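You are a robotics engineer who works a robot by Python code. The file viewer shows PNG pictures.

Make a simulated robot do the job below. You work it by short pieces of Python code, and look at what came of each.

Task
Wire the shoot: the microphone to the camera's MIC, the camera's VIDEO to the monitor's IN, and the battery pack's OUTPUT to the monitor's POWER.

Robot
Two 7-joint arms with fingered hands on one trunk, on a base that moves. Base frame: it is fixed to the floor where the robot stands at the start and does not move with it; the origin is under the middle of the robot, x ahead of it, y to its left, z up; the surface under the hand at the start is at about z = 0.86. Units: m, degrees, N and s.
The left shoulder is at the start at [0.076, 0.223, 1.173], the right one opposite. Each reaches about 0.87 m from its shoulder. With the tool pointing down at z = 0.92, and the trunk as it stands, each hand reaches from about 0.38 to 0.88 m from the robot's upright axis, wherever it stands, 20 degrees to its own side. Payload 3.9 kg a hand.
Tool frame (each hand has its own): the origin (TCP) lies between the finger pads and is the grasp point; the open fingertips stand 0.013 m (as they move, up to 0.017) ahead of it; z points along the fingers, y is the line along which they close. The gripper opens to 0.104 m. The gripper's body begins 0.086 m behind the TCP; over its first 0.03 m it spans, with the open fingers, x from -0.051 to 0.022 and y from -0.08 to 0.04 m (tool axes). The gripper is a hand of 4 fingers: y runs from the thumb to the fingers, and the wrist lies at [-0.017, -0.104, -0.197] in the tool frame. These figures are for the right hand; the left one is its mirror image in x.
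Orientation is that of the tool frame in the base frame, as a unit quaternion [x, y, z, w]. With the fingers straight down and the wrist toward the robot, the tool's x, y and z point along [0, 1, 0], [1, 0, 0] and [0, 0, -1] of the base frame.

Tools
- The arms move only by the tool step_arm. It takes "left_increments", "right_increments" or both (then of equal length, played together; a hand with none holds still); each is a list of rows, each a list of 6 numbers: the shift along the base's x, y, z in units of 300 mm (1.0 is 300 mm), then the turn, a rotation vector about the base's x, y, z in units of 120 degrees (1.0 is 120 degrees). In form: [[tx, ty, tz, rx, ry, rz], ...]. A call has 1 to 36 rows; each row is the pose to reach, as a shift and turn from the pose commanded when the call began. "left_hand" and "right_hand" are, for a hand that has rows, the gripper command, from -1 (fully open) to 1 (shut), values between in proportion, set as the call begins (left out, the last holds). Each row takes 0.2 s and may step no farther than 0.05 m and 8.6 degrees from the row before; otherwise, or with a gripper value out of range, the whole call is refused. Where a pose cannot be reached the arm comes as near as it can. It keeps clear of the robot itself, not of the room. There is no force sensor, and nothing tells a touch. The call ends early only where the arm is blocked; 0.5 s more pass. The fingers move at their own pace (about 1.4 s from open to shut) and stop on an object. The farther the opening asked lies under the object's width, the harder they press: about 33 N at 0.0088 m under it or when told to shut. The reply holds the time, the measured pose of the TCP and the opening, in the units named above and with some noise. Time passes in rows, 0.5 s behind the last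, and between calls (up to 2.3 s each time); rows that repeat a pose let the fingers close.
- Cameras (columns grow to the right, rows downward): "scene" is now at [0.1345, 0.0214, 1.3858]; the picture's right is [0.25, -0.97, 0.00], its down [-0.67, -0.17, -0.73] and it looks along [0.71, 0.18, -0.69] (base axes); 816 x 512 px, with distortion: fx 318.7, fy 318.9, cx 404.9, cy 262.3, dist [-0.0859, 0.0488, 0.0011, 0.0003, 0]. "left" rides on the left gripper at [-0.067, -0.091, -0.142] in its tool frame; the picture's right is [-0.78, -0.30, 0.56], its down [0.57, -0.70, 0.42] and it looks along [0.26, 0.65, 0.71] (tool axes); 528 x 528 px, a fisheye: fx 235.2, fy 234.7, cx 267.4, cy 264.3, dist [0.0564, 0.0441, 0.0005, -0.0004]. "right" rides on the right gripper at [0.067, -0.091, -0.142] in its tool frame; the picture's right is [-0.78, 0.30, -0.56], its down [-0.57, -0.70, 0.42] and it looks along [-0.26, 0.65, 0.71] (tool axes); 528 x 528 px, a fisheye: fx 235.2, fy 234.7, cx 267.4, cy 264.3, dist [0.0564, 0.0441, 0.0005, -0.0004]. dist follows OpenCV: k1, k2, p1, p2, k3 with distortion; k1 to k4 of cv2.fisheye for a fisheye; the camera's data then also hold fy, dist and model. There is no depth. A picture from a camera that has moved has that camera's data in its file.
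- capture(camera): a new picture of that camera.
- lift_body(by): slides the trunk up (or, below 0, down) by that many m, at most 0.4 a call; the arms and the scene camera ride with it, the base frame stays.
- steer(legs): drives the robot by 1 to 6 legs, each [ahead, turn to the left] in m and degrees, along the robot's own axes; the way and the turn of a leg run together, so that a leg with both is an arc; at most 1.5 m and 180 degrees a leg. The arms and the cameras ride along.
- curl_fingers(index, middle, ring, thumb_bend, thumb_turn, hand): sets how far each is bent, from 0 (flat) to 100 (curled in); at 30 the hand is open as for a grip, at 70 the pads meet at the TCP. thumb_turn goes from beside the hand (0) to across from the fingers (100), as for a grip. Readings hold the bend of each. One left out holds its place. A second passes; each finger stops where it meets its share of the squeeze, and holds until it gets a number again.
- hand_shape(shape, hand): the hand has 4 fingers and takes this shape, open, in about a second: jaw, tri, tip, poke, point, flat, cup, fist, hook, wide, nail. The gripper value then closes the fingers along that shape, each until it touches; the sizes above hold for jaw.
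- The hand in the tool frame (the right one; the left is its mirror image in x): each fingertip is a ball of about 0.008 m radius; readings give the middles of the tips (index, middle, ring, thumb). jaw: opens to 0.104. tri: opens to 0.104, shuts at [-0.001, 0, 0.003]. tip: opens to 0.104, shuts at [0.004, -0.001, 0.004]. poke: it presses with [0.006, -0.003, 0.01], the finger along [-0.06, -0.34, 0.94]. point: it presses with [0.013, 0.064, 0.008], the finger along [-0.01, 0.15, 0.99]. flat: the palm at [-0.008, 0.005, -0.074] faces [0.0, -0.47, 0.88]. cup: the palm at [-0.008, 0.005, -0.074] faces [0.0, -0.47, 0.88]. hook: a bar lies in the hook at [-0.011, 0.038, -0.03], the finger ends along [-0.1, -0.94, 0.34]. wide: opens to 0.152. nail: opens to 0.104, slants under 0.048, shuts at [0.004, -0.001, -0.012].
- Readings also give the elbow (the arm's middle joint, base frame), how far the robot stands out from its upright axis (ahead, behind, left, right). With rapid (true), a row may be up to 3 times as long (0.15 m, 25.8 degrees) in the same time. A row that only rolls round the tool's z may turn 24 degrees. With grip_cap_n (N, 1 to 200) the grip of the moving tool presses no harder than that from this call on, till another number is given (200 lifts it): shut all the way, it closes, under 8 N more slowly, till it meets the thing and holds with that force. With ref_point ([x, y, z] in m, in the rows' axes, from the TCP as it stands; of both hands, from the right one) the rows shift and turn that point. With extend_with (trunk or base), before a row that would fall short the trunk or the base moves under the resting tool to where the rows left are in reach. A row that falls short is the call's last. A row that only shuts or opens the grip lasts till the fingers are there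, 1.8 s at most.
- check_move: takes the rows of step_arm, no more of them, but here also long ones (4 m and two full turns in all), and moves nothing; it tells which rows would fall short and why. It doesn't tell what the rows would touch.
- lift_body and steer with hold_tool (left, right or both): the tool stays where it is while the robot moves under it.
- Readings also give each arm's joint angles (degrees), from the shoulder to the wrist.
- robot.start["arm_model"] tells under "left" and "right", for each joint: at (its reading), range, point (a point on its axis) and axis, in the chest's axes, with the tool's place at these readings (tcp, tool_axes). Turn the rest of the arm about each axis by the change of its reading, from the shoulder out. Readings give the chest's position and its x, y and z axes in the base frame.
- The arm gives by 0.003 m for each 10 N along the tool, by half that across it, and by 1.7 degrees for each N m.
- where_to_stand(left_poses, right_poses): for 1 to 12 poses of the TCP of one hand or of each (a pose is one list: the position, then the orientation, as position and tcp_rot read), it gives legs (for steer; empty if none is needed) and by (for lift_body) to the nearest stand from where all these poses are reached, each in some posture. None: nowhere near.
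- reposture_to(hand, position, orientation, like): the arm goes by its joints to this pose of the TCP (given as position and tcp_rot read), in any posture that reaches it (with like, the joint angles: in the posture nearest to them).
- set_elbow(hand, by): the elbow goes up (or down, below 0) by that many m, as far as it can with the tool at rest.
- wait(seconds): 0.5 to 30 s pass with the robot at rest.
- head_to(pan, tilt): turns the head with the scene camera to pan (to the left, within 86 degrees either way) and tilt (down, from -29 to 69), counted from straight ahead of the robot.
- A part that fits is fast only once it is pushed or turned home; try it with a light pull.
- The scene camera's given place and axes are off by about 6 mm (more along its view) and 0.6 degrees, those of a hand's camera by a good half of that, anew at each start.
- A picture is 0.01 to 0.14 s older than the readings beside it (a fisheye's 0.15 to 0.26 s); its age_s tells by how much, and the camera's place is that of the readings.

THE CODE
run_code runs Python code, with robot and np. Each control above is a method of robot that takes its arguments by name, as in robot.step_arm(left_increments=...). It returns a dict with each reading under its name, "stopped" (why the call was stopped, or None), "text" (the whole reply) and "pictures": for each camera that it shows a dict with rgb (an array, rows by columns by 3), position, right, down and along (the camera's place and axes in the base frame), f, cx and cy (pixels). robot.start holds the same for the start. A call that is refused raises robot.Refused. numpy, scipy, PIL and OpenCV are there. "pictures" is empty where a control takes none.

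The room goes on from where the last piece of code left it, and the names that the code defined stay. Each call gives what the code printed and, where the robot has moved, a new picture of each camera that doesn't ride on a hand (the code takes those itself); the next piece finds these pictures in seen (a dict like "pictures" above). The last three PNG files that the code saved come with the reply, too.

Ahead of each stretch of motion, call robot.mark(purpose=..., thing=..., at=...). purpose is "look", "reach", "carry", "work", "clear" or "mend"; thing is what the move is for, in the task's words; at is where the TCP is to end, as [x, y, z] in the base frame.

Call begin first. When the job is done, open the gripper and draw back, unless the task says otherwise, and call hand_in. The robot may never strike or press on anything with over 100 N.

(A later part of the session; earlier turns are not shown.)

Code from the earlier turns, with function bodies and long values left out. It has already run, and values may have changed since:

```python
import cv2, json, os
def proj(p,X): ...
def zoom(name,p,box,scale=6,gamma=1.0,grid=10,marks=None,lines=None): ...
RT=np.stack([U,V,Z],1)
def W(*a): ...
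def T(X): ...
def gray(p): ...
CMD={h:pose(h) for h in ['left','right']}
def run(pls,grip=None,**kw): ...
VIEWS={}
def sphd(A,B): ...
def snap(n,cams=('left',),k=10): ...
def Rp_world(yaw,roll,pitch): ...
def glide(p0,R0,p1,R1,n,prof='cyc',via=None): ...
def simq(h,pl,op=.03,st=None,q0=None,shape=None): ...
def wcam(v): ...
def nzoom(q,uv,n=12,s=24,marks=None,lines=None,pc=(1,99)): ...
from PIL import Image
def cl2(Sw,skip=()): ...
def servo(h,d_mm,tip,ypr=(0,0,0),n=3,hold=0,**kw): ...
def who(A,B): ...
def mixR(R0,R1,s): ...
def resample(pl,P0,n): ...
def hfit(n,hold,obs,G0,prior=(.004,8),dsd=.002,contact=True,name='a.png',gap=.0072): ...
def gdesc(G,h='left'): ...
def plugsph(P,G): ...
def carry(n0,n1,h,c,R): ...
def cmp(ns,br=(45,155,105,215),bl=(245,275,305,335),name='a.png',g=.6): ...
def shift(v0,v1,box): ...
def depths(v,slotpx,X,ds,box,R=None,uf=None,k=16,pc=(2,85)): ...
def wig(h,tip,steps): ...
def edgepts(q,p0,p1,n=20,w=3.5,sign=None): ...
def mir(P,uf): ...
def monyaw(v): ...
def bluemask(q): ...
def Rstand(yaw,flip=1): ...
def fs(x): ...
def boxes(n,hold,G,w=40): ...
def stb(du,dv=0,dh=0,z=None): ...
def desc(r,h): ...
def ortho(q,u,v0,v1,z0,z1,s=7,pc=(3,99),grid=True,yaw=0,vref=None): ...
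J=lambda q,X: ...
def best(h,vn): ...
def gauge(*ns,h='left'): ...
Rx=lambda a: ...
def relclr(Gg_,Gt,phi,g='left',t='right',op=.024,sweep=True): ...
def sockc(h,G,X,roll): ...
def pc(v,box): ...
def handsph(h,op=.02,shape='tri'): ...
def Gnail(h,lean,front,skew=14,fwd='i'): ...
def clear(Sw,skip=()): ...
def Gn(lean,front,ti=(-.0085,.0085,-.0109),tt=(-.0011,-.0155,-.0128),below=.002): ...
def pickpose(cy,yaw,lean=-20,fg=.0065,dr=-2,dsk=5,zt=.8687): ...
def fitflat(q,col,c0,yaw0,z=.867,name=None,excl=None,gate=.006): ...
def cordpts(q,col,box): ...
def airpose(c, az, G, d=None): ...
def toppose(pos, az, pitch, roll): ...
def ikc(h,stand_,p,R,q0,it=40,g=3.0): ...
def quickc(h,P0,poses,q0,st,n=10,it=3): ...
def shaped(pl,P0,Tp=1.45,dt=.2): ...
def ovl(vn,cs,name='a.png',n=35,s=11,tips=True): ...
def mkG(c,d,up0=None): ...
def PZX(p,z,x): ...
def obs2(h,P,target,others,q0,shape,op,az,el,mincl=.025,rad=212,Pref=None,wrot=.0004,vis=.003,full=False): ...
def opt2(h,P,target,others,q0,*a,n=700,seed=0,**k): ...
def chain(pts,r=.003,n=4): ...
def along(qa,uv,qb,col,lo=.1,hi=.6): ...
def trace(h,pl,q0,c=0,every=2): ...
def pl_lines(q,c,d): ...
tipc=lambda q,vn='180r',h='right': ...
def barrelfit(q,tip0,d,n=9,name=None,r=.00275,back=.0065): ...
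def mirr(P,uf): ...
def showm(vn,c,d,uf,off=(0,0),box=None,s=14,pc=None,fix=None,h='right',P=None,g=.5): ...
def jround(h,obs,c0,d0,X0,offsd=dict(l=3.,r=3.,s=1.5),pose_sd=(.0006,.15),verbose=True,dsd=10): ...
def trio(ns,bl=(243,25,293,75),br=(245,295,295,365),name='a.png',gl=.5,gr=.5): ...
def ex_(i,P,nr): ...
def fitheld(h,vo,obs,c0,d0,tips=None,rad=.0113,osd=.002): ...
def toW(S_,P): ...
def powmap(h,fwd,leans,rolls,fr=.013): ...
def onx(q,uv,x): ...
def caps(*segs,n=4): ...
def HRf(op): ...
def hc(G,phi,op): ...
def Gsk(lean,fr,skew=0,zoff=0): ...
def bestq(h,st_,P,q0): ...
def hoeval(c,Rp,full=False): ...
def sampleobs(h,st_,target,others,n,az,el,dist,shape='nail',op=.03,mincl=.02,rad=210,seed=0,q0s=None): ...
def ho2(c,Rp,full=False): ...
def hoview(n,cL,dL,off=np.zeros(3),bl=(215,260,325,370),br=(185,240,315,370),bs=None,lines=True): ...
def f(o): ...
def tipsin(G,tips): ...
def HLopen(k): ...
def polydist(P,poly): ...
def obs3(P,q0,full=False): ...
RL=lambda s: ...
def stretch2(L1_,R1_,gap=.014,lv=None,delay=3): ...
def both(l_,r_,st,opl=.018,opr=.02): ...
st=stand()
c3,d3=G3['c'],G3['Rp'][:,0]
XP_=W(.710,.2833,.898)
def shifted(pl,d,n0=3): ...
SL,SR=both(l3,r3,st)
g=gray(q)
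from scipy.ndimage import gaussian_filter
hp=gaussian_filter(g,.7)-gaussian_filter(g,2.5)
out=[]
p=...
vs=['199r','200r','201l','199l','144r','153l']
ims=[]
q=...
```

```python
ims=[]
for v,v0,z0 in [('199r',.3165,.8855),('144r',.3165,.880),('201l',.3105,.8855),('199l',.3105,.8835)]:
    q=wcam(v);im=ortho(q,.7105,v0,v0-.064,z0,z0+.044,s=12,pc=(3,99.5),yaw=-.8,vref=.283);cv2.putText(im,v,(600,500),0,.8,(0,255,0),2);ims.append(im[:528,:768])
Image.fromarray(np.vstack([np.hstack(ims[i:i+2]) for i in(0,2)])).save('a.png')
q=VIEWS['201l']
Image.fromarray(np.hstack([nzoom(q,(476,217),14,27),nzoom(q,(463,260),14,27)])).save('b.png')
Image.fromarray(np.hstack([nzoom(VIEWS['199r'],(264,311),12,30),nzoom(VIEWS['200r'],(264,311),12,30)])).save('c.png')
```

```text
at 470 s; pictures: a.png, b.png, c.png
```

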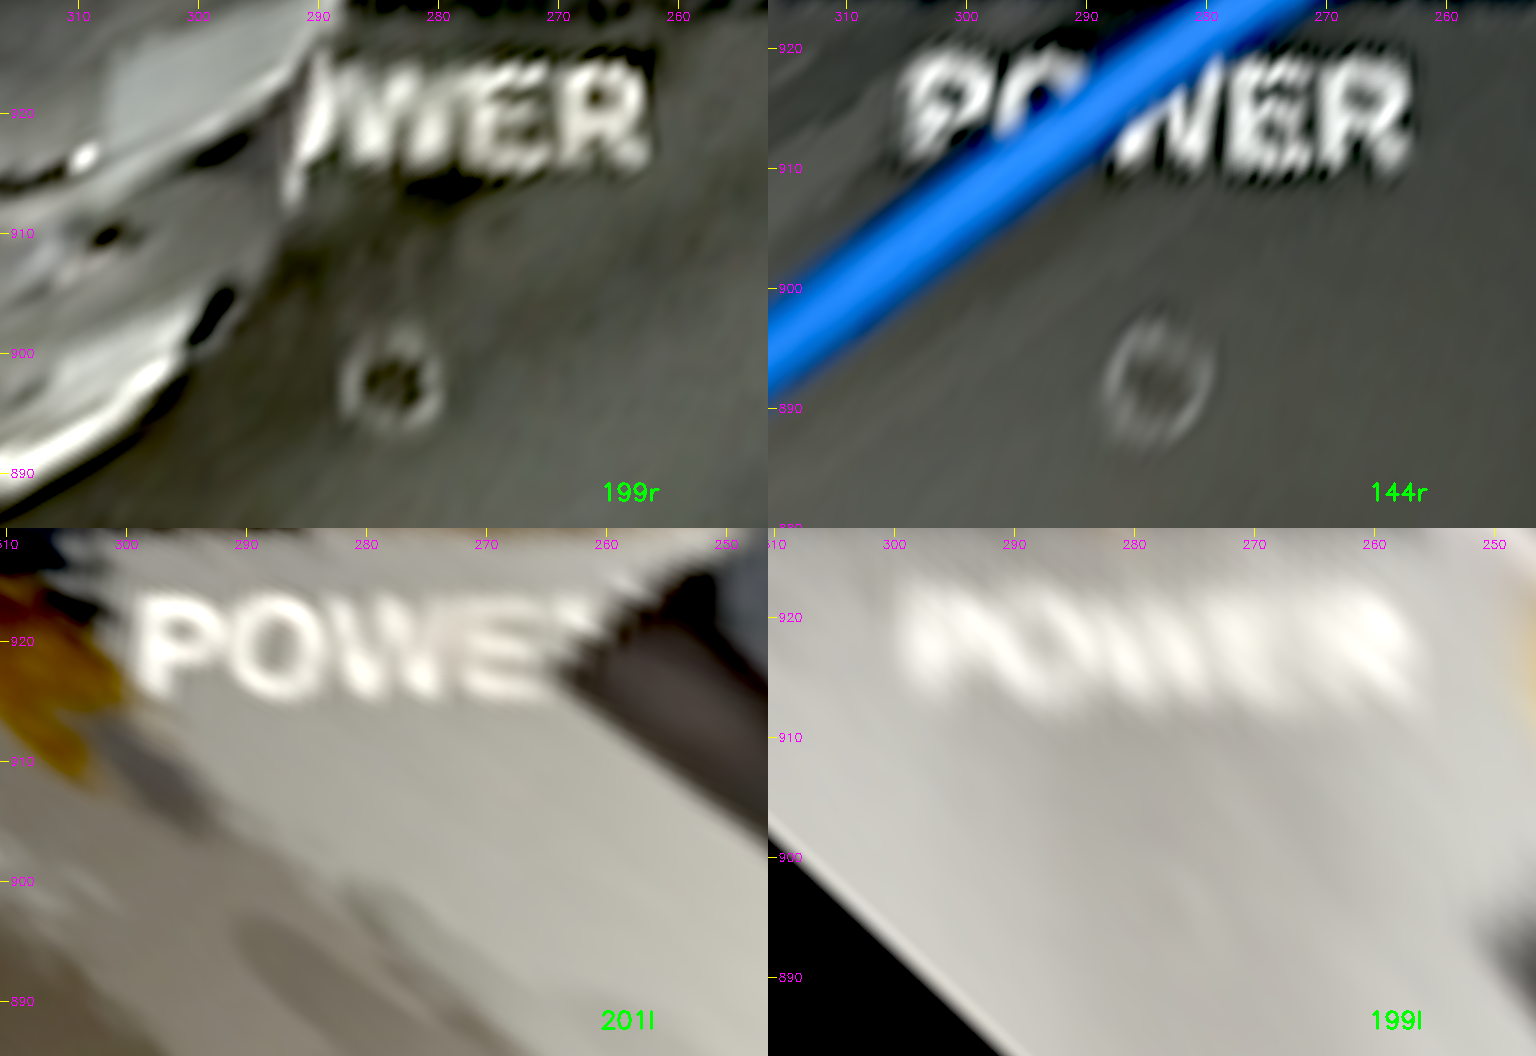

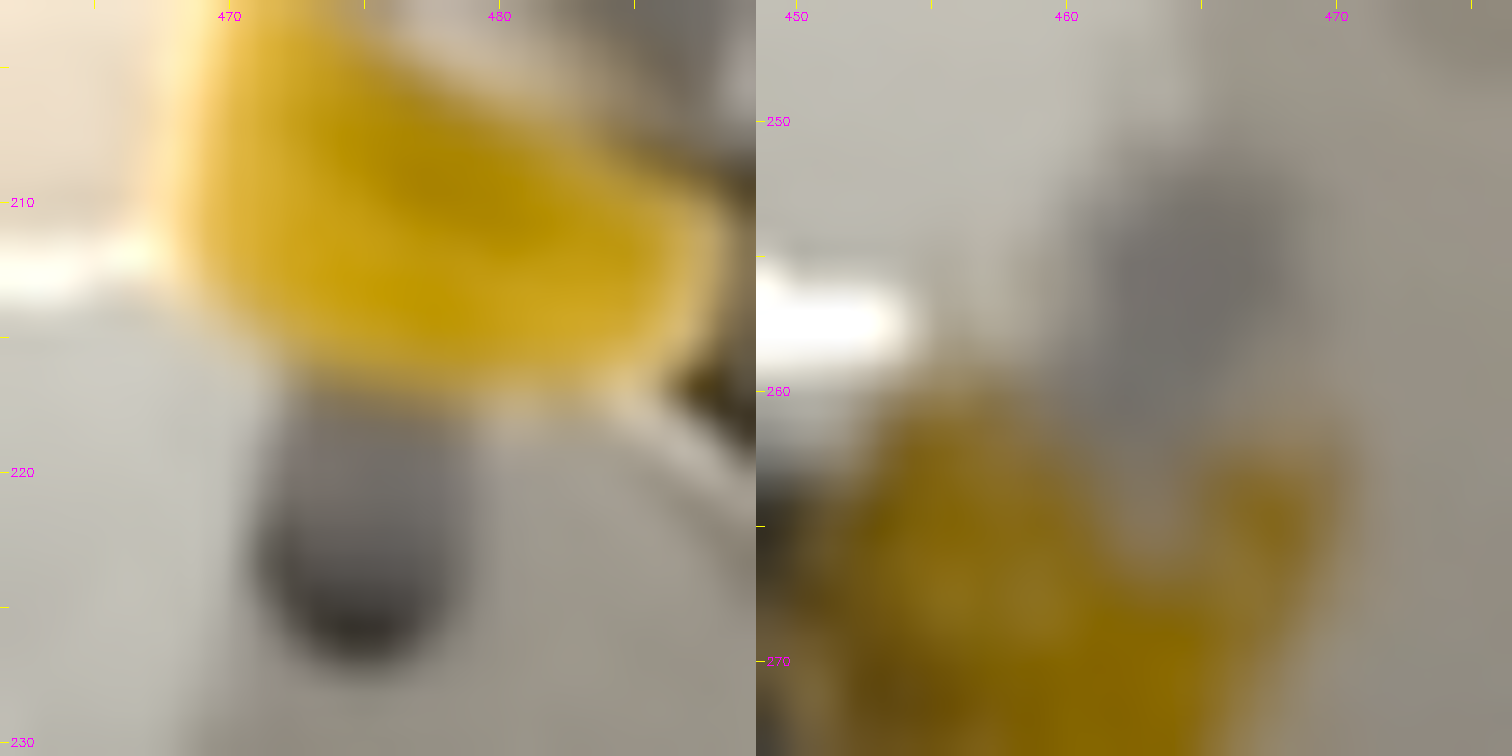

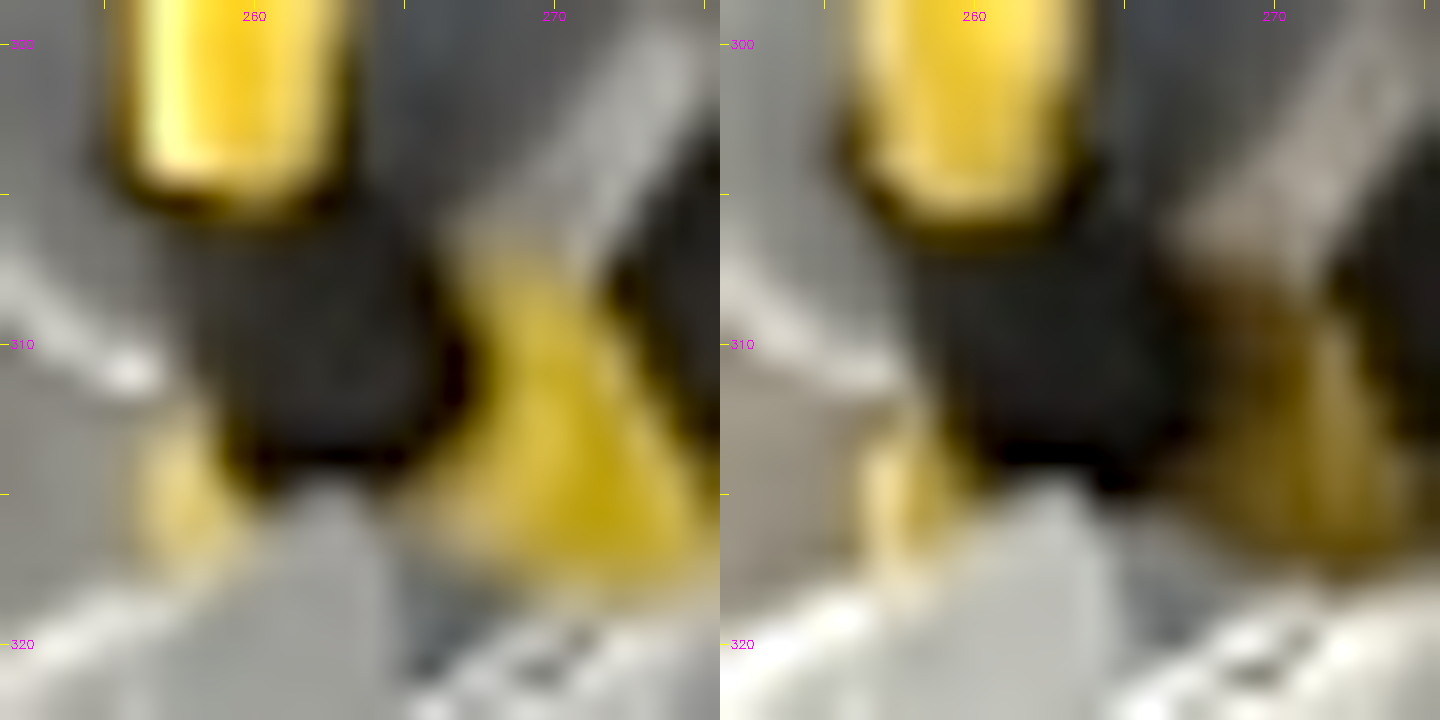

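```python
RINGL=proj(wcam('201l'),W(.7104,.2779,.8971))[0];print(RINGL)
FIXC={'l':'201l'}
OBS={'199r':{'ring':(238.69,349.67,.3)},'200r':{-.0135:(263.9,312.3,.6)},
     '200l':{'ring':(*RINGL,.5),.0212:(474.9,223.6,.4),.0135:(478.0,212.4,.5),('m',.0212):(464.7,255.2,.8)}}
cF,dF,XF,gF,PF=jround('right',OBS,c3,d3,XP_,offsd=dict(l=5.,r=3.,s=1.5))
print(T(CMD['right'][0]),T(best('right','200r')[0]))
```

```text
[463.81521821 237.97830706]
[('200r', -0.0135, [-0.1, -0.2]), ('200l', 'ring', [0.1, 0.1]), ('200l', 0.0212, [0.1, 0.1]), ('200l', 0.0135, [-0.4, -0.2]), ('200l', ('m', 0.0212), [0.5, -0.0])]
c [-0.0111  0.      0.0082] d [-0.904 -0.143  0.402] X [0.709  0.2822 0.8996] {'l': array([0.6, 1.7])} chi2 3.7
tip-socket uvz, yaw, pitch [-10.1   3.2  -3.    2.3  -0.7] sd [0.3 0.8 0.7 2.2 2.1] | true-CMD [ 1.  -0.8  0.1]
[0.66172327 0.28282427 0.89996444] [0.66295464 0.28181138 0.90028679]
at 470 s; pictures: none, as the robot has not moved
```

```python
robot.mark(purpose='work',thing="yellow lead's plug into the monitor's POWER",at=[float(x) for x in CMD['right'][0]+W(.019,-.003,.003)])
tip=PF[0]+PF[1]@(cF+.023*dF)
p,R=CMD['right'];dR=Rp_world(-1.5,0,0)@RT.T
pl=glide(p,R,tip+dR@(p-tip)+W(.002,-.003,.003),dR@R,3,'trap')
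r=run({'right':pl+[pl[-1]]},{'right':1},grip_cap_n=18)
snap('202',('left','right'),k=16)
Image.fromarray(showm('202l',cF,dF,T(XF)[0],off=(.6,1.7),fix='201l',box=(440,198,495,275),s=13)).save('a.png')
Image.fromarray(np.hstack([nzoom(VIEWS['200r'],(264,311),12,30),nzoom(VIEWS['202r'],(264,311),12,30)])).save('b.png')
gauge('200','202',h='right')
```

```text
right t 470.5 uvz [0.6641 0.2803 0.9034] err mm [ 0.5 -0.5  0.4] rot err [-0.12 -0.22 -0.08] open 0.0033 q [48.4, 39.6, -64.2, 66.6, -74.8, 41.1, 84.5] elbow [ 0.36 -0.04  1.18] chest z 1.312
["right joints allow a turn about the tool's z of: [30.0, -50.0]"]
200 pitch -0.01 at [663.6 281.3 900.4] give [ 1.8 -1.5  0.5] rot [-0.03 -0.15 -0.09] [[0.0083, 0.0098, 0.0043], [-0.0109, 0.0113, 0.0039], [-0.0305, -0.004, -0.064], [-0.0002, -0.0108, 0.0027]]
202 pitch -0.01 at [664.3 280.2 902.8] give [ 0.6 -0.6 -0.1] rot [-0.12 -0.18 -0.03] [[0.0083, 0.0094, 0.004], [-0.0109, 0.0113, 0.0039], [-0.0305, -0.004, -0.064], [0.0005, -0.0099, 0.0038]]
at 471 s; pictures: scene, a.png, b.png
```

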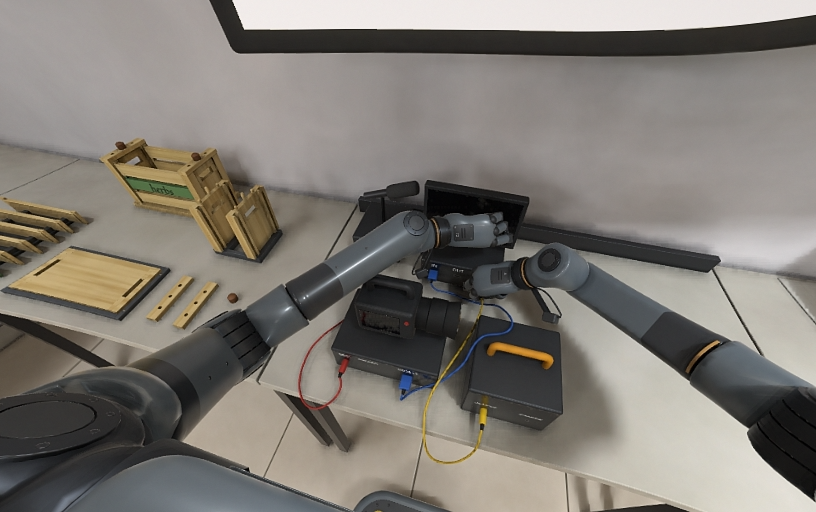

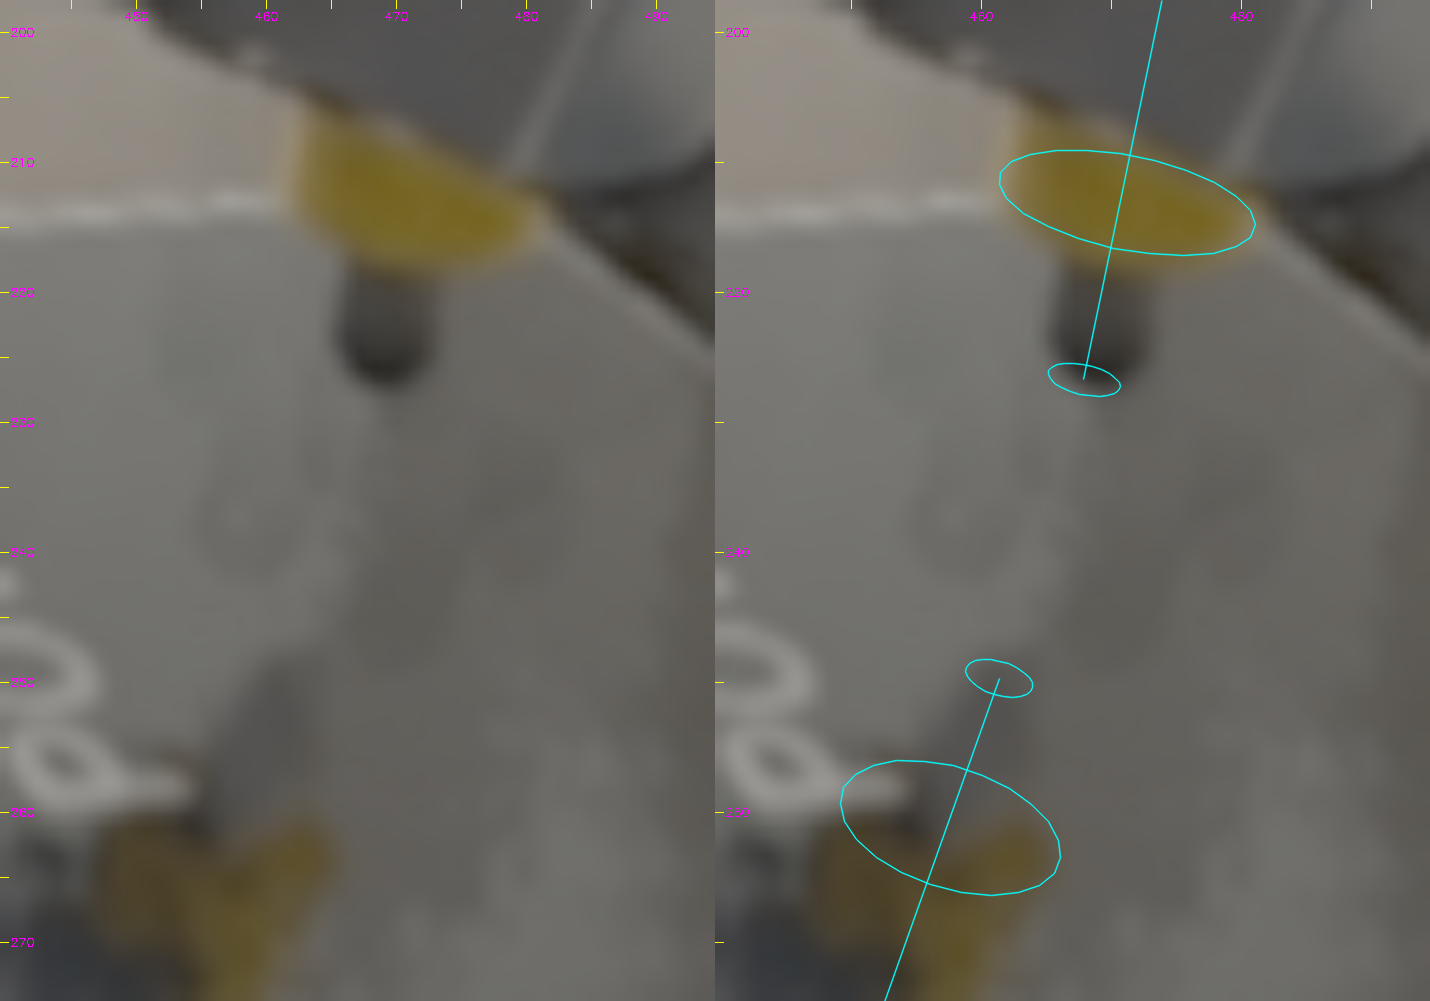

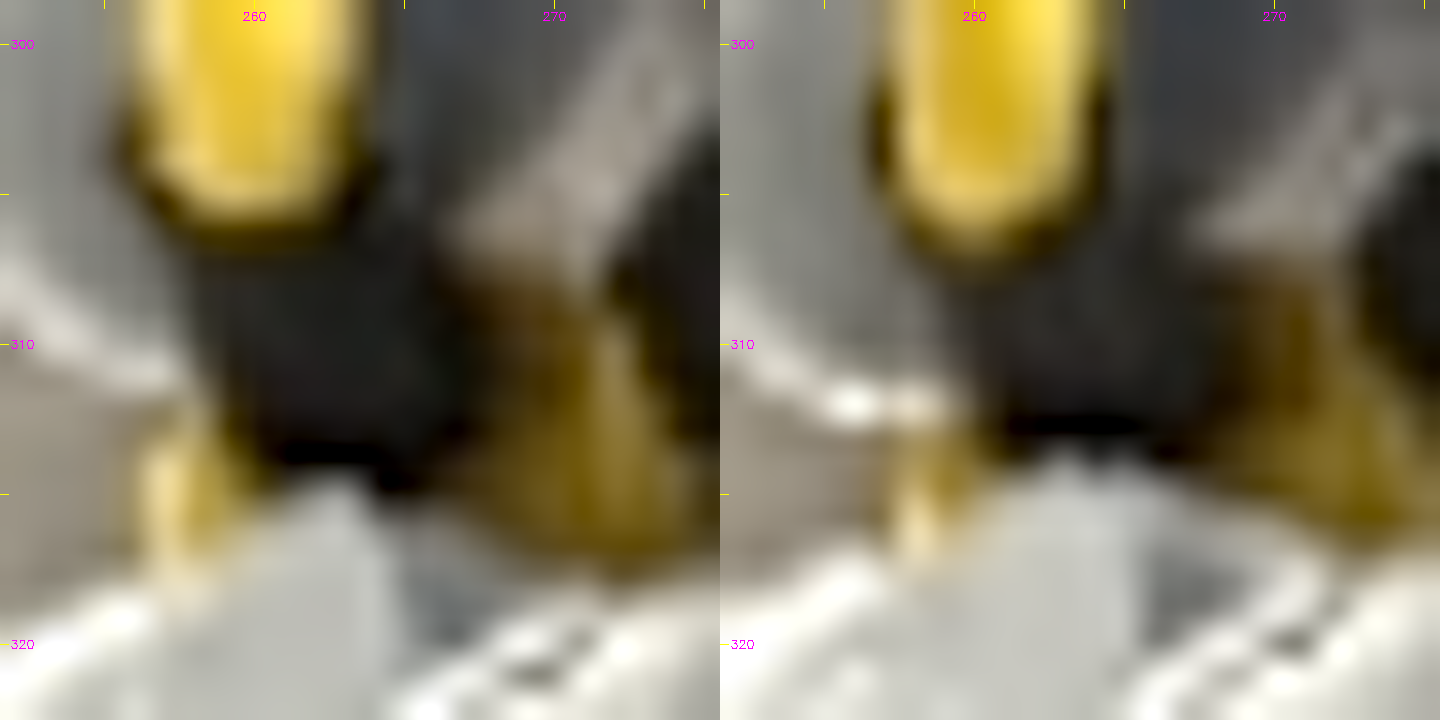

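```python
def ishift(v0,v1,box):
    a=gray(VIEWS[v0])[box[1]:box[3],box[0]:box[2]].astype(np.float32);b=gray(VIEWS[v1])[box[1]:box[3],box[0]:box[2]].astype(np.float32)
    w=np.eye(2,3,dtype=np.float32);cc,w=cv2.findTransformECC(a,b,w,cv2.MOTION_TRANSLATION,(3,100,1e-6),None,1);return w[:,2],cc
print(ishift('201l','202l',(462,290,500,335)),ishift('201l','202l',(425,232,452,256)),ishift('201l','202l',(495,245,526,275)))
q=VIEWS['202l']
Image.fromarray(np.hstack([nzoom(q,(471,217),14,27),nzoom(q,(459,258),14,27,pc=(1,85))])).save('b.png')
```

```text
(array([-0.5354208 ,  0.48567232], dtype=float32), 0.9849463047364633) (array([-0.2557656 ,  0.31721014], dtype=float32), 0.9620142079669574) (array([1.0585854 , 0.37846422], dtype=float32), 0.6771304982780545)
at 471 s; pictures: b.png
```

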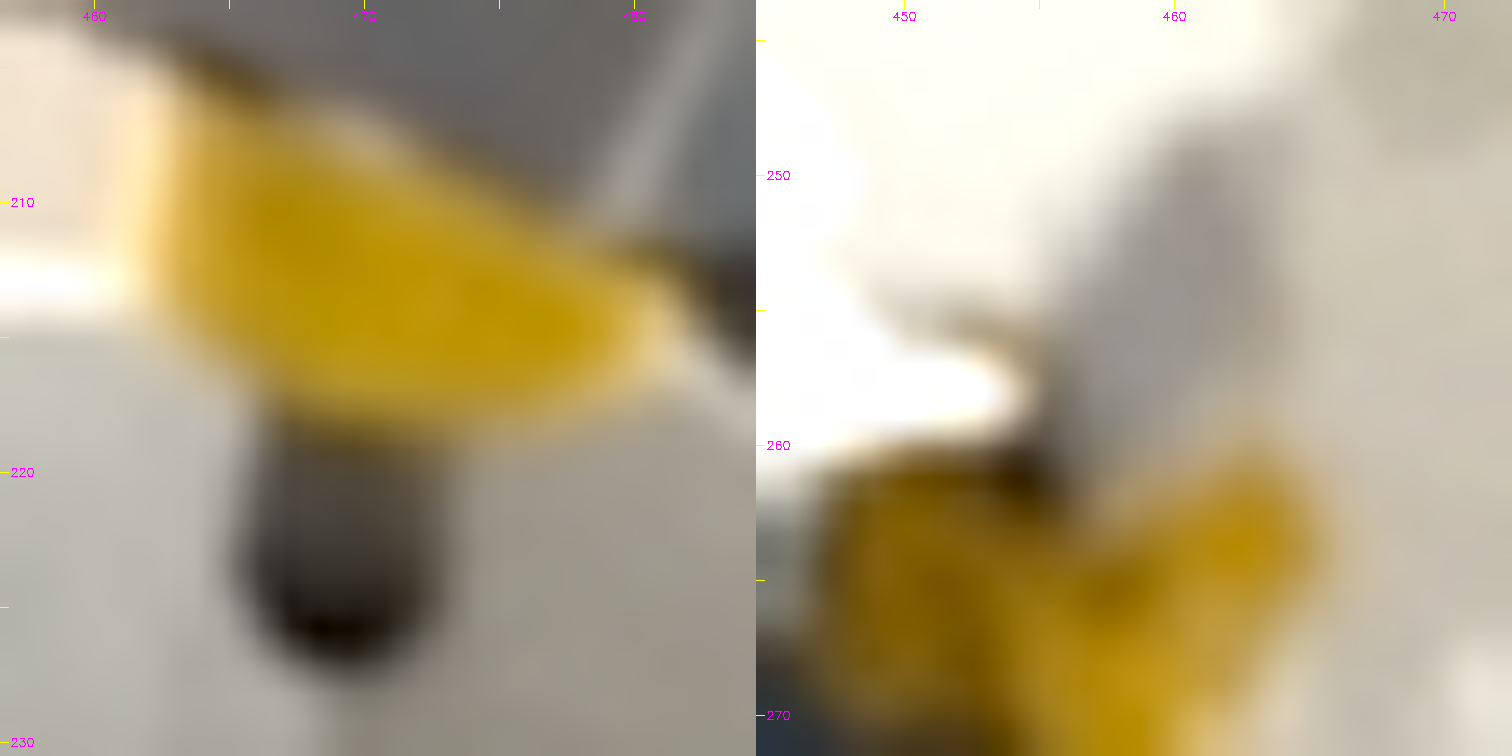

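```python
FIXC={'l':'202l'};RINGL2=RINGL+[-.4,.4]
OBS={'199r':{'ring':(238.69,349.67,.3)},'202r':{-.0135:(264.9,312.2,.6)},
     '200l':{.0212:(474.9-.4,223.6+.4,1.0),.0135:(478.0-.4,212.4+.4,1.2),('m',.0212):(464.7-.4,255.2+.4,1.2)},
     '202l':{'ring':(*RINGL2,.5),.0212:(469.1,223.5,.4),.0135:(471.4,214.0,.5),('m',.0212):(460.8,251.8,.8)}}
cF,dF,XF,gF,PF=jround('right',OBS,cF,dF,XP_,offsd=dict(l=5.,r=3.,s=1.5))
OBS.pop('200l');_=jround('right',OBS,cF,dF,XP_,offsd=dict(l=5.,r=3.,s=1.5))
ql=wcam('202l');print('px per mm u,v,z',[(proj(ql,XF+W(np.array(e)*1e-3))-proj(ql,XF))[0].round(2) for e in np.eye(3)])
```

```text
[('202r', -0.0135, [-0.0, -0.2]), ('202l', 'ring', [0.0, 0.2]), ('202l', 0.0212, [-0.0, 0.5]), ('202l', 0.0135, [-0.0, -0.8]), ('202l', ('m', 0.0212), [-0.1, -0.1])]
c [-0.0116  0.0004  0.0092] d [-0.873 -0.177  0.454] X [0.7099 0.2826 0.8985] {'l': array([2.5, 2.3])} chi2 7.4
tip-socket uvz, yaw, pitch [-8.9 -0.  -1.3 -1.2 -4.1] sd [0.3 0.8 0.7 2.  1.9] | true-CMD [ 0.4 -0.3 -0.2]
[('202r', -0.0135, [0.0, -0.2]), ('202l', 'ring', [0.0, 0.2]), ('202l', 0.0212, [0.0, 0.5]), ('202l', 0.0135, [-0.0, -0.8]), ('202l', ('m', 0.0212), [0.0, -0.4])]
c [-0.0117  0.0003  0.0095] d [-0.865 -0.19   0.464] X [0.7099 0.2827 0.8984] {'l': array([2.7, 2.3])} chi2 5.6
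tip-socket uvz, yaw, pitch [-8.8 -0.3 -1.6 -1.9 -4.8] sd [0.3 0.8 0.7 2.2 2. ] | true-CMD [ 0.3 -0.2 -0.1]
px per mm u,v,z [array([-0.38,  1.31]), array([0.8 , 0.79]), array([-1.29,  0.11])]
at 471 s; pictures: none, as the robot has not moved
```

```python
tip=PF[0]+PF[1]@(cF+.023*dF)
pl=wig('right',tip,[((5.8,0,1.4),(0,0,3))]);S_,q_=simq('right',pl,.01,st);print({k:round(float(v[0]),3) for k,v in cl2(S_[0]).items() if v[0]<.04})
print('pitch check',T(pl[0][1]@dF).round(3),T(CMD['right'][1]@dF).round(3))
for ro in(-6,6):
    pl2=wig('right',tip,[((18,0,1.4),(0,ro,3))]);S2,q_=simq('right',pl2,.01,st);print(ro,{k:round(float(v[0]),3) for k,v in cl2(S2[0]).items() if v[0]<.04},'L-R',sphd(SL[-1],S2[0]))
```

```text
right 1 rows err 0.0000 margin 63 q [ 48.  40. -64.  68. -76.  39.  84.] elbow [ 0.36 -0.04  1.17] {'bat': (0.016, 0, 27), 'mon': (0.024, 0, 10)}
{'bat': 0.016, 'mon': 0.024, 'table': 0.027}
pitch check [ 1.    -0.02  -0.022] [ 0.997 -0.02  -0.074]
right 1 rows err 0.0000 margin 60 q [ 44.  37. -59.  63. -69.  40.  73.] elbow [ 0.35 -0.03  1.16] {'bat': (0.005, 0, 27), 'mon': (0.012, 0, 10)}
-6 {'bat': 0.005, 'mon': 0.012, 'table': 0.028} L-R 0.031308987211411315
right 1 rows err 0.0000 margin 61 q [ 54.  38. -68.  65. -81.  40.  90.] elbow [ 0.38 -0.02  1.19] {'mon': (0.012, 0, 10)}
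6 {'bat': 0.029, 'mon': 0.012, 'table': 0.026} L-R 0.019245830923119298
at 471 s; pictures: none, as the robot has not moved
```

```python
r=servo('right',(5.8,0,1.4),tip,(0,0,2.5),n=3)
snap('203',('left','right'),k=16)
print(ishift('202l','203l',(462,290,500,335)))
Image.fromarray(showm('203l',cF,dF,T(XF)[0],off=(2.5,2.3),fix='202l',box=(440,205,490,270),s=15)).save('a.png')
q=VIEWS['203l']
Image.fromarray(np.hstack([nzoom(q,(466,232),18,22,pc=(1,97)),nzoom(VIEWS['203r'],(264,311),12,33)])).save('b.png')
gauge('202','203',h='right')
```

```text
right t 471.6 uvz [0.67   0.2811 0.9023] err mm [ 0.8  0.3 -0.4] rot err [0.31 0.1  0.04] open 0.0022 q [48.0, 39.4, -63.9, 66.6, -75.3, 39.3, 83.1] elbow [ 0.36 -0.04  1.17] chest z 1.312
["right joints allow a turn about the tool's z of: [30.0, -50.0]"]
(array([-0.16197912, -0.19987965], dtype=float32), 0.9902266982059791)
202 pitch -0.01 at [664.3 280.2 902.8] give [ 0.6 -0.6 -0.1] rot [-0.12 -0.18 -0.03] [[0.0083, 0.0094, 0.004], [-0.0109, 0.0113, 0.0039], [-0.0305, -0.004, -0.064], [0.0005, -0.0099, 0.0038]]
203 pitch -0.01 at [670.4 281.5 902.2] give [ 1.1  0.7 -0.5] rot [0.15 0.06 0.1 ] [[0.0083, 0.0094, 0.004], [-0.0109, 0.0113, 0.0039], [-0.0305, -0.004, -0.064], [0.0005, -0.0099, 0.0038]]
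at 472 s; pictures: scene, a.png, b.png
```

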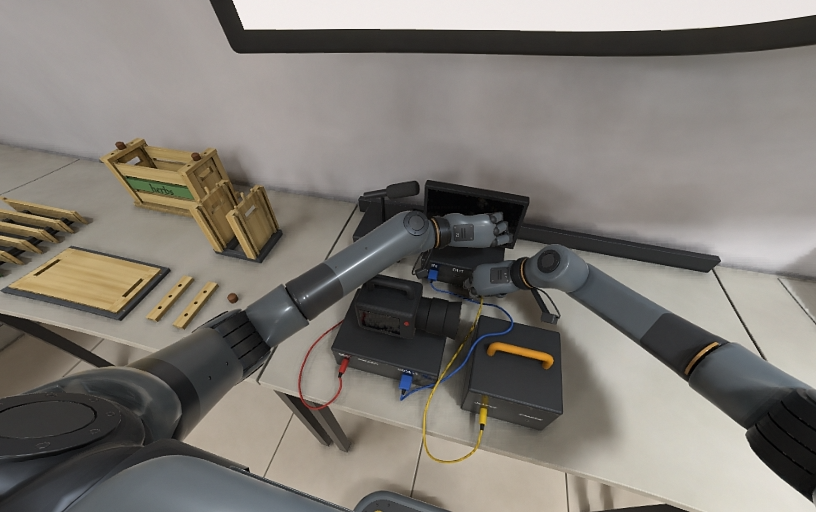

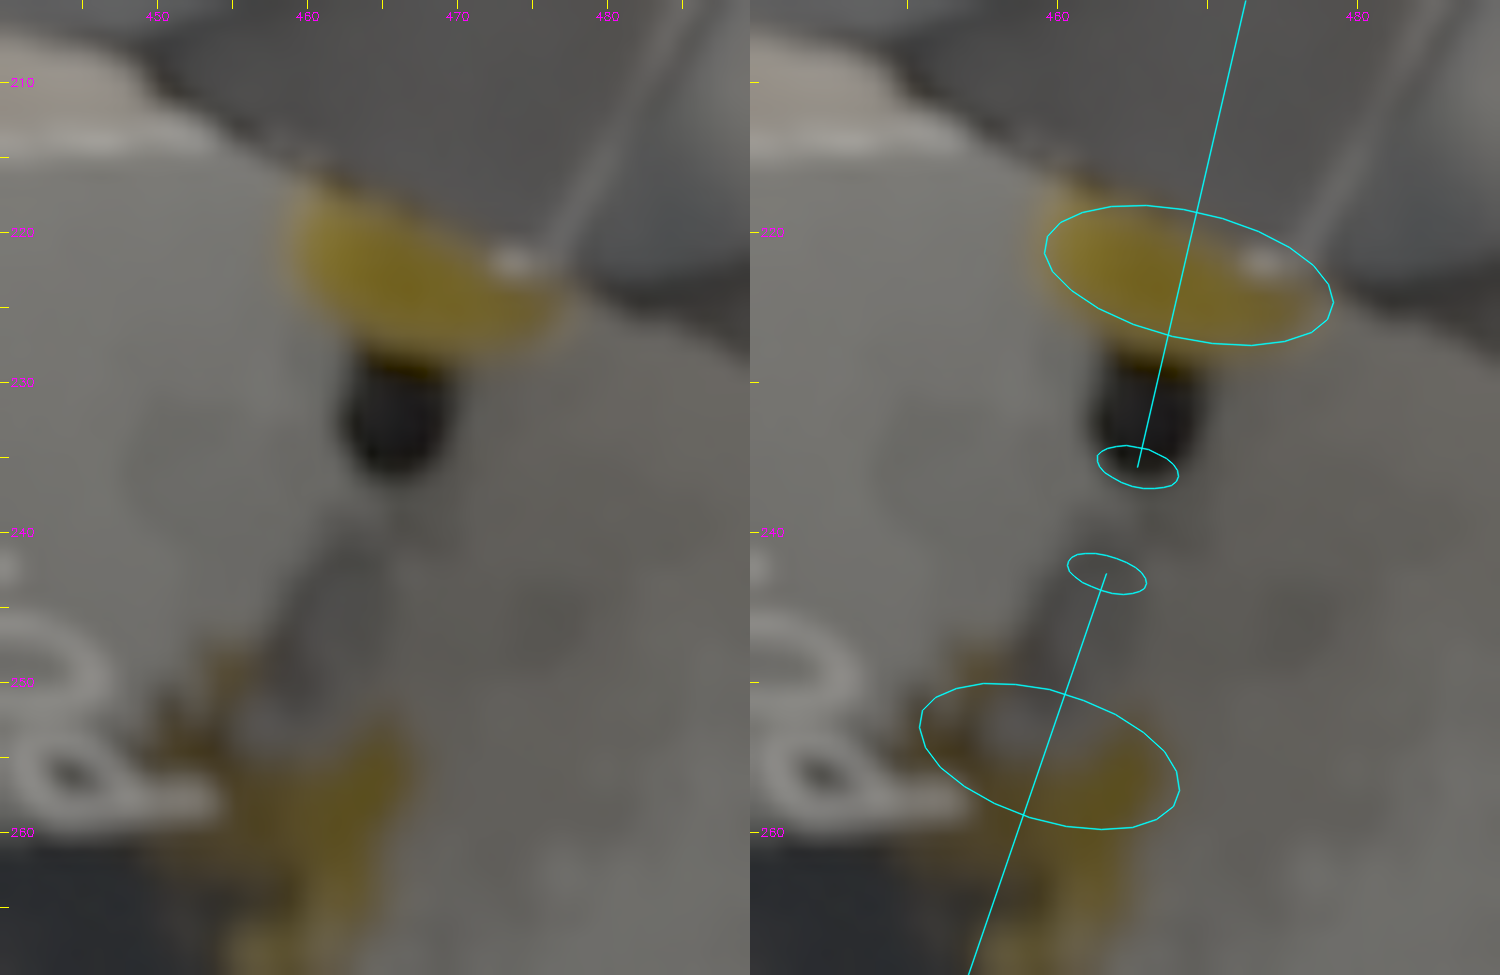

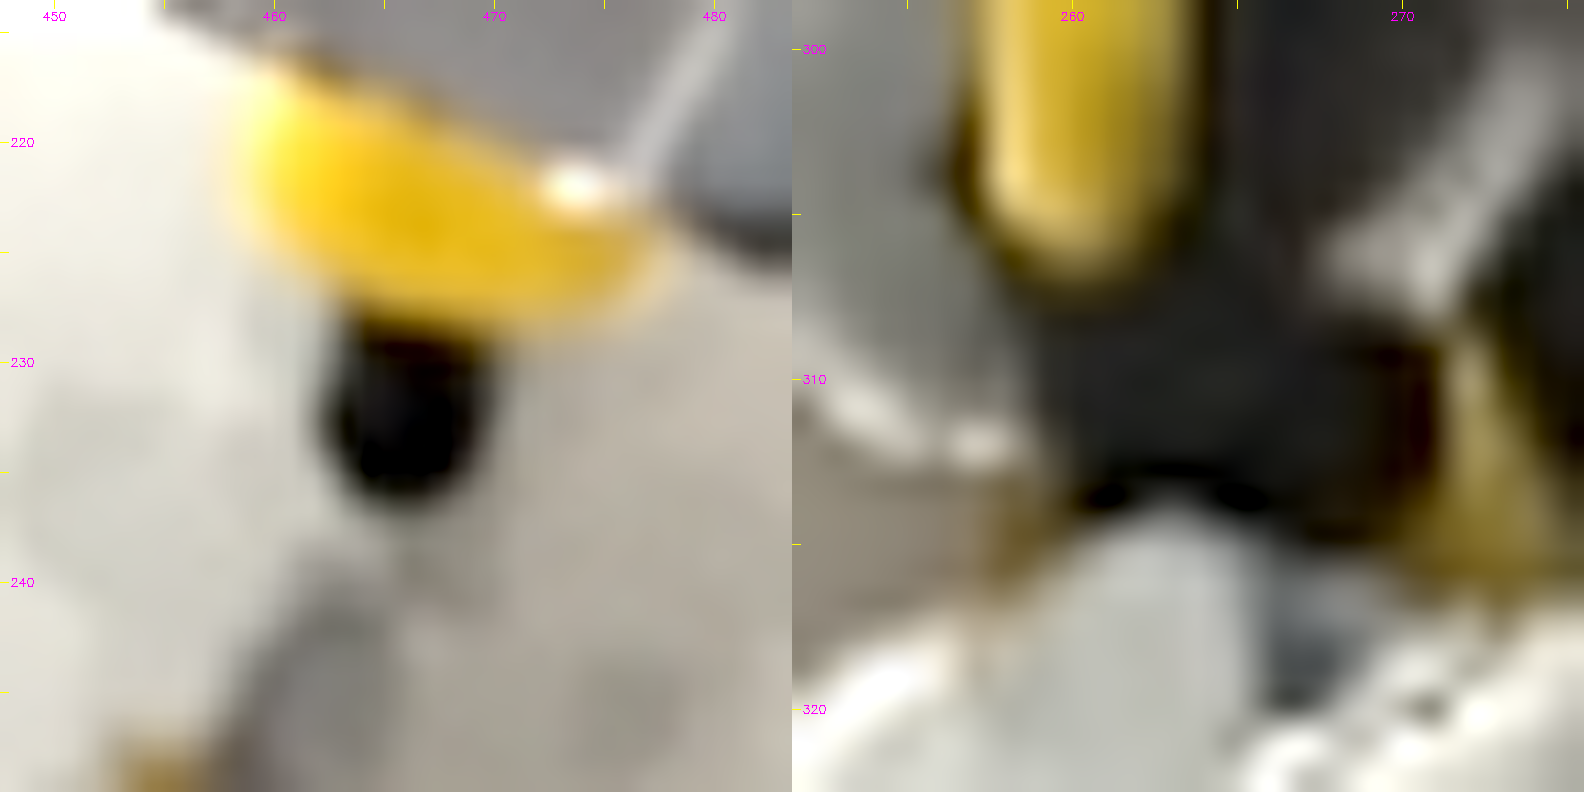

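```python
OBS['203l']={.0212:(465.9+.16,232.8+.2,.4),.0135:(468.3+.16,223.3+.2,.5),('m',.0212):(462.5+.16,244.3+.2,.8)};OBS['203r']={-.0135:(264.9,312.3,.6)}
cF,dF,XF,gF,PF=jround('right',OBS,cF,dF,XP_,offsd=dict(l=5.,r=3.,s=1.5))
```

```text
[('203l', 0.0212, [-0.1, 0.3]), ('203l', 0.0135, [0.2, -0.5]), ('203l', ('m', 0.0212), [-0.0, -0.2]), ('203r', -0.0135, [0.1, -0.2])]
c [-0.0118  0.0003  0.0099] d [-0.859 -0.199  0.471] X [0.7101 0.2827 0.898 ] {'l': array([3.1, 2.4])} chi2 7.9
tip-socket uvz, yaw, pitch [-2.5  0.3 -0.6 -2.4 -3. ] sd [0.3 0.7 0.6 1.8 1.7] | true-CMD [ 0.8  0.5 -0.3]
at 472 s; pictures: none, as the robot has not moved
```

```python
tip=PF[0]+PF[1]@(cF+.023*dF)
pl=wig('right',tip,[((.8,-.5,.6),(.7,0,1)),((2.5,-.5,.6),(.7,0,1)),((4.5,-.5,.6),(.7,0,1)),((5.5,-.5,.6),(.7,0,1))])
r=run({'right':pl})
snap('204',('left','right'),k=12)
print(ishift('202l','204l',(462,290,500,335)))
Image.fromarray(showm('204l',cF,dF,T(XF)[0],off=(3.1,2.4),fix='202l',box=(440,205,490,270),s=15)).save('a.png')
gauge('203','204',h='right')
```

```text
right t 472.8 uvz [0.6744 0.2794 0.9022] err mm [-0.3 -0.4 -0.5] rot err [-0.05 -0.05 -0.2 ] open 0.0026 q [47.9, 39.1, -63.6, 65.9, -75.2, 39.2, 81.4] elbow [ 0.36 -0.04  1.17] chest z 1.312
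["right joints allow a turn about the tool's z of: [30.0, -50.0]"]
(array([0.10087988, 0.47462642], dtype=float32), 0.9741892981801374)
203 pitch -0.01 at [670.4 281.5 902.2] give [ 1.1  0.7 -0.5] rot [0.15 0.06 0.1 ] [[0.0083, 0.0094, 0.004], [-0.0109, 0.0113, 0.0039], [-0.0305, -0.004, -0.064], [0.0005, -0.0099, 0.0038]]
204 pitch 0.01 at [674. 280. 902.] give [-0.7  0.2 -0.7] rot [-0.09 -0.01 -0.14] [[0.0077, 0.0091, 0.0033], [-0.0109, 0.0113, 0.0039], [-0.0305, -0.004, -0.064], [0.0005, -0.0099, 0.0038]]
at 473 s; pictures: scene, a.png
```

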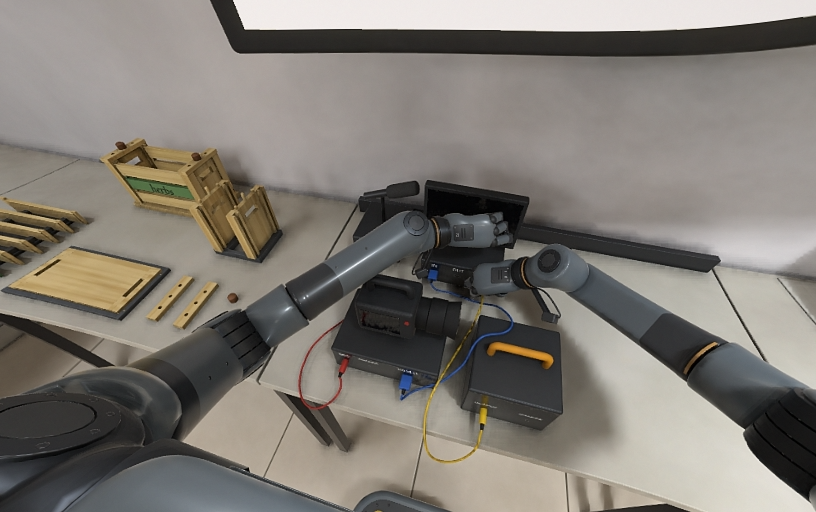

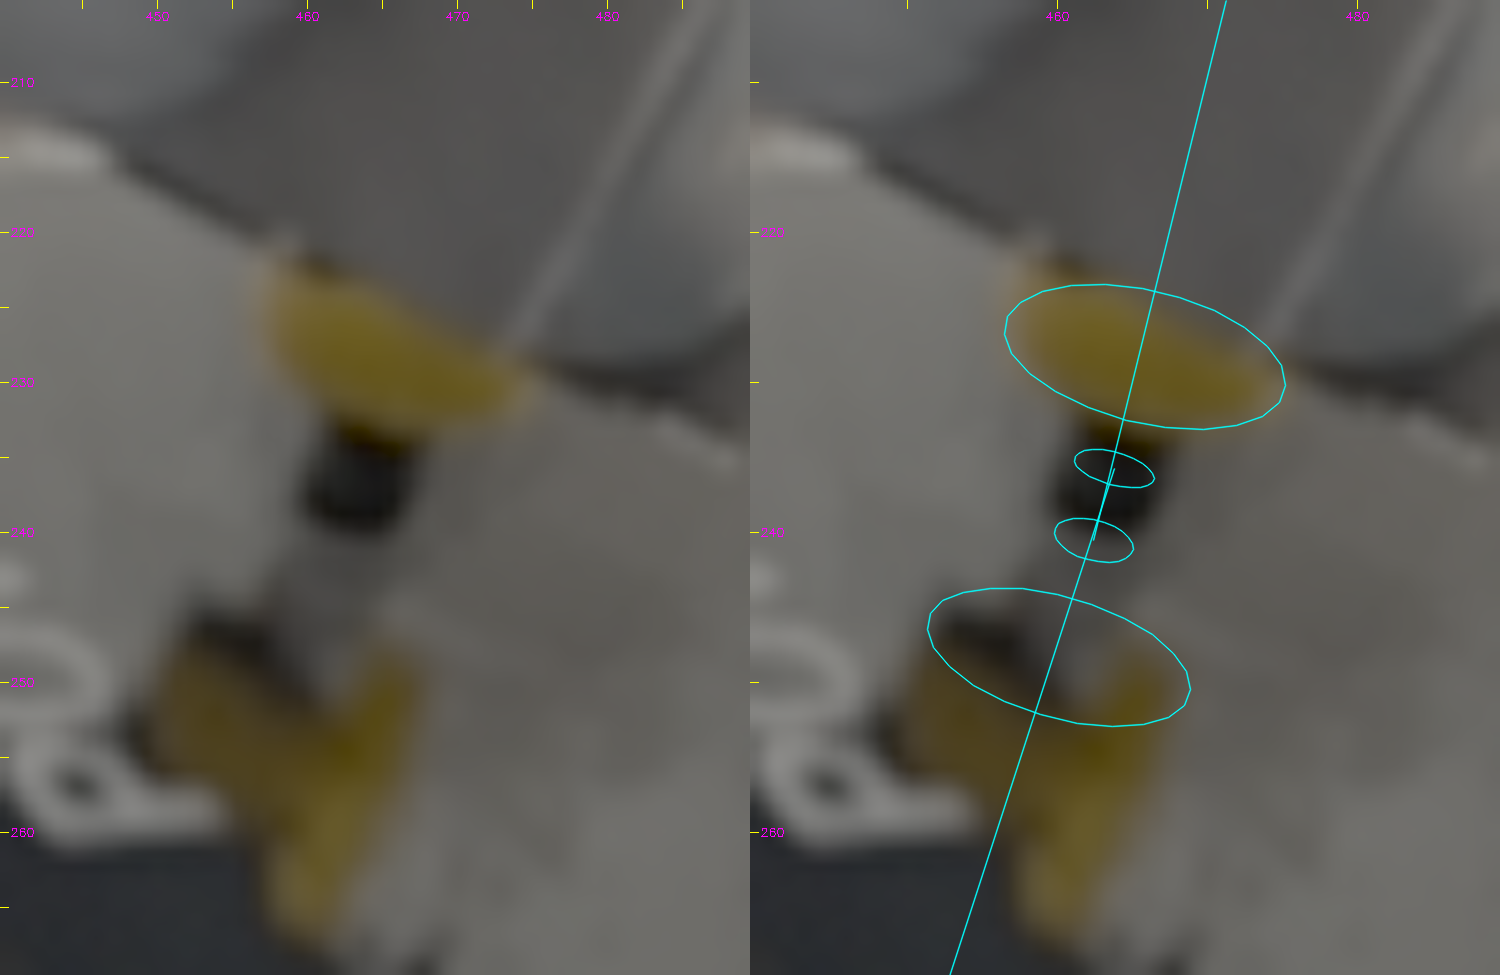

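```python
t_,R_=best('right','204r');tip=t_+R_@(cF+.023*dF);print(T(tip))
pl=wig('right',tip,[((1.5,0,0),(0,1.5,0)),((3,0,0),(0,3.5,0)),((4.5,0,0),(0,5,0)),((6,0,0),(0,3.5,0)),((7,0,0),(0,1,0))])
r=run({'right':pl})
snap('205',('left','right'),k=12)
print(ishift('202l','205l',(462,290,500,335)))
Image.fromarray(showm('205l',cF,dF,T(XF)[0],off=(3.1,2.4),fix='202l',box=(440,205,490,270),s=15)).save('a.png')
Image.fromarray(np.hstack([zoom(None,VIEWS[v],(240,285,300,345),12,.5,grid=5) for v in('204r','205r')])).save('b.png')
gauge('204','205',h='right')
```

```text
[0.71192933 0.28192546 0.89784562]
right t 474.2 uvz [0.6781 0.2801 0.9023] err mm [-3.6  0.2 -0.4] rot err [0.02 0.24 0.42] open 0.0026 q [49.1, 38.1, -64.1, 64.1, -75.3, 40.3, 81.2] elbow [ 0.36 -0.03  1.18] chest z 1.3115
["right joints allow a turn about the tool's z of: [30.0, -40.0]"]
(array([0.45850456, 1.1876216 ], dtype=float32), 0.9310434329044742)
204 pitch 0.01 at [674. 280. 902.] give [-0.7  0.2 -0.7] rot [-0.09 -0.01 -0.14] [[0.0077, 0.0091, 0.0033], [-0.0109, 0.0113, 0.0039], [-0.0305, -0.004, -0.064], [0.0005, -0.0099, 0.0038]]
205 pitch 0.07 at [678.3 280.4 902.8] give [-3.4  0.5  0.1] rot [-0.07  0.23  0.41] [[0.0081, 0.0086, 0.0044], [-0.0112, 0.0097, 0.0042], [-0.0305, -0.004, -0.064], [0.001, -0.0099, 0.003]]
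at 474 s; pictures: scene, a.png, b.png
```

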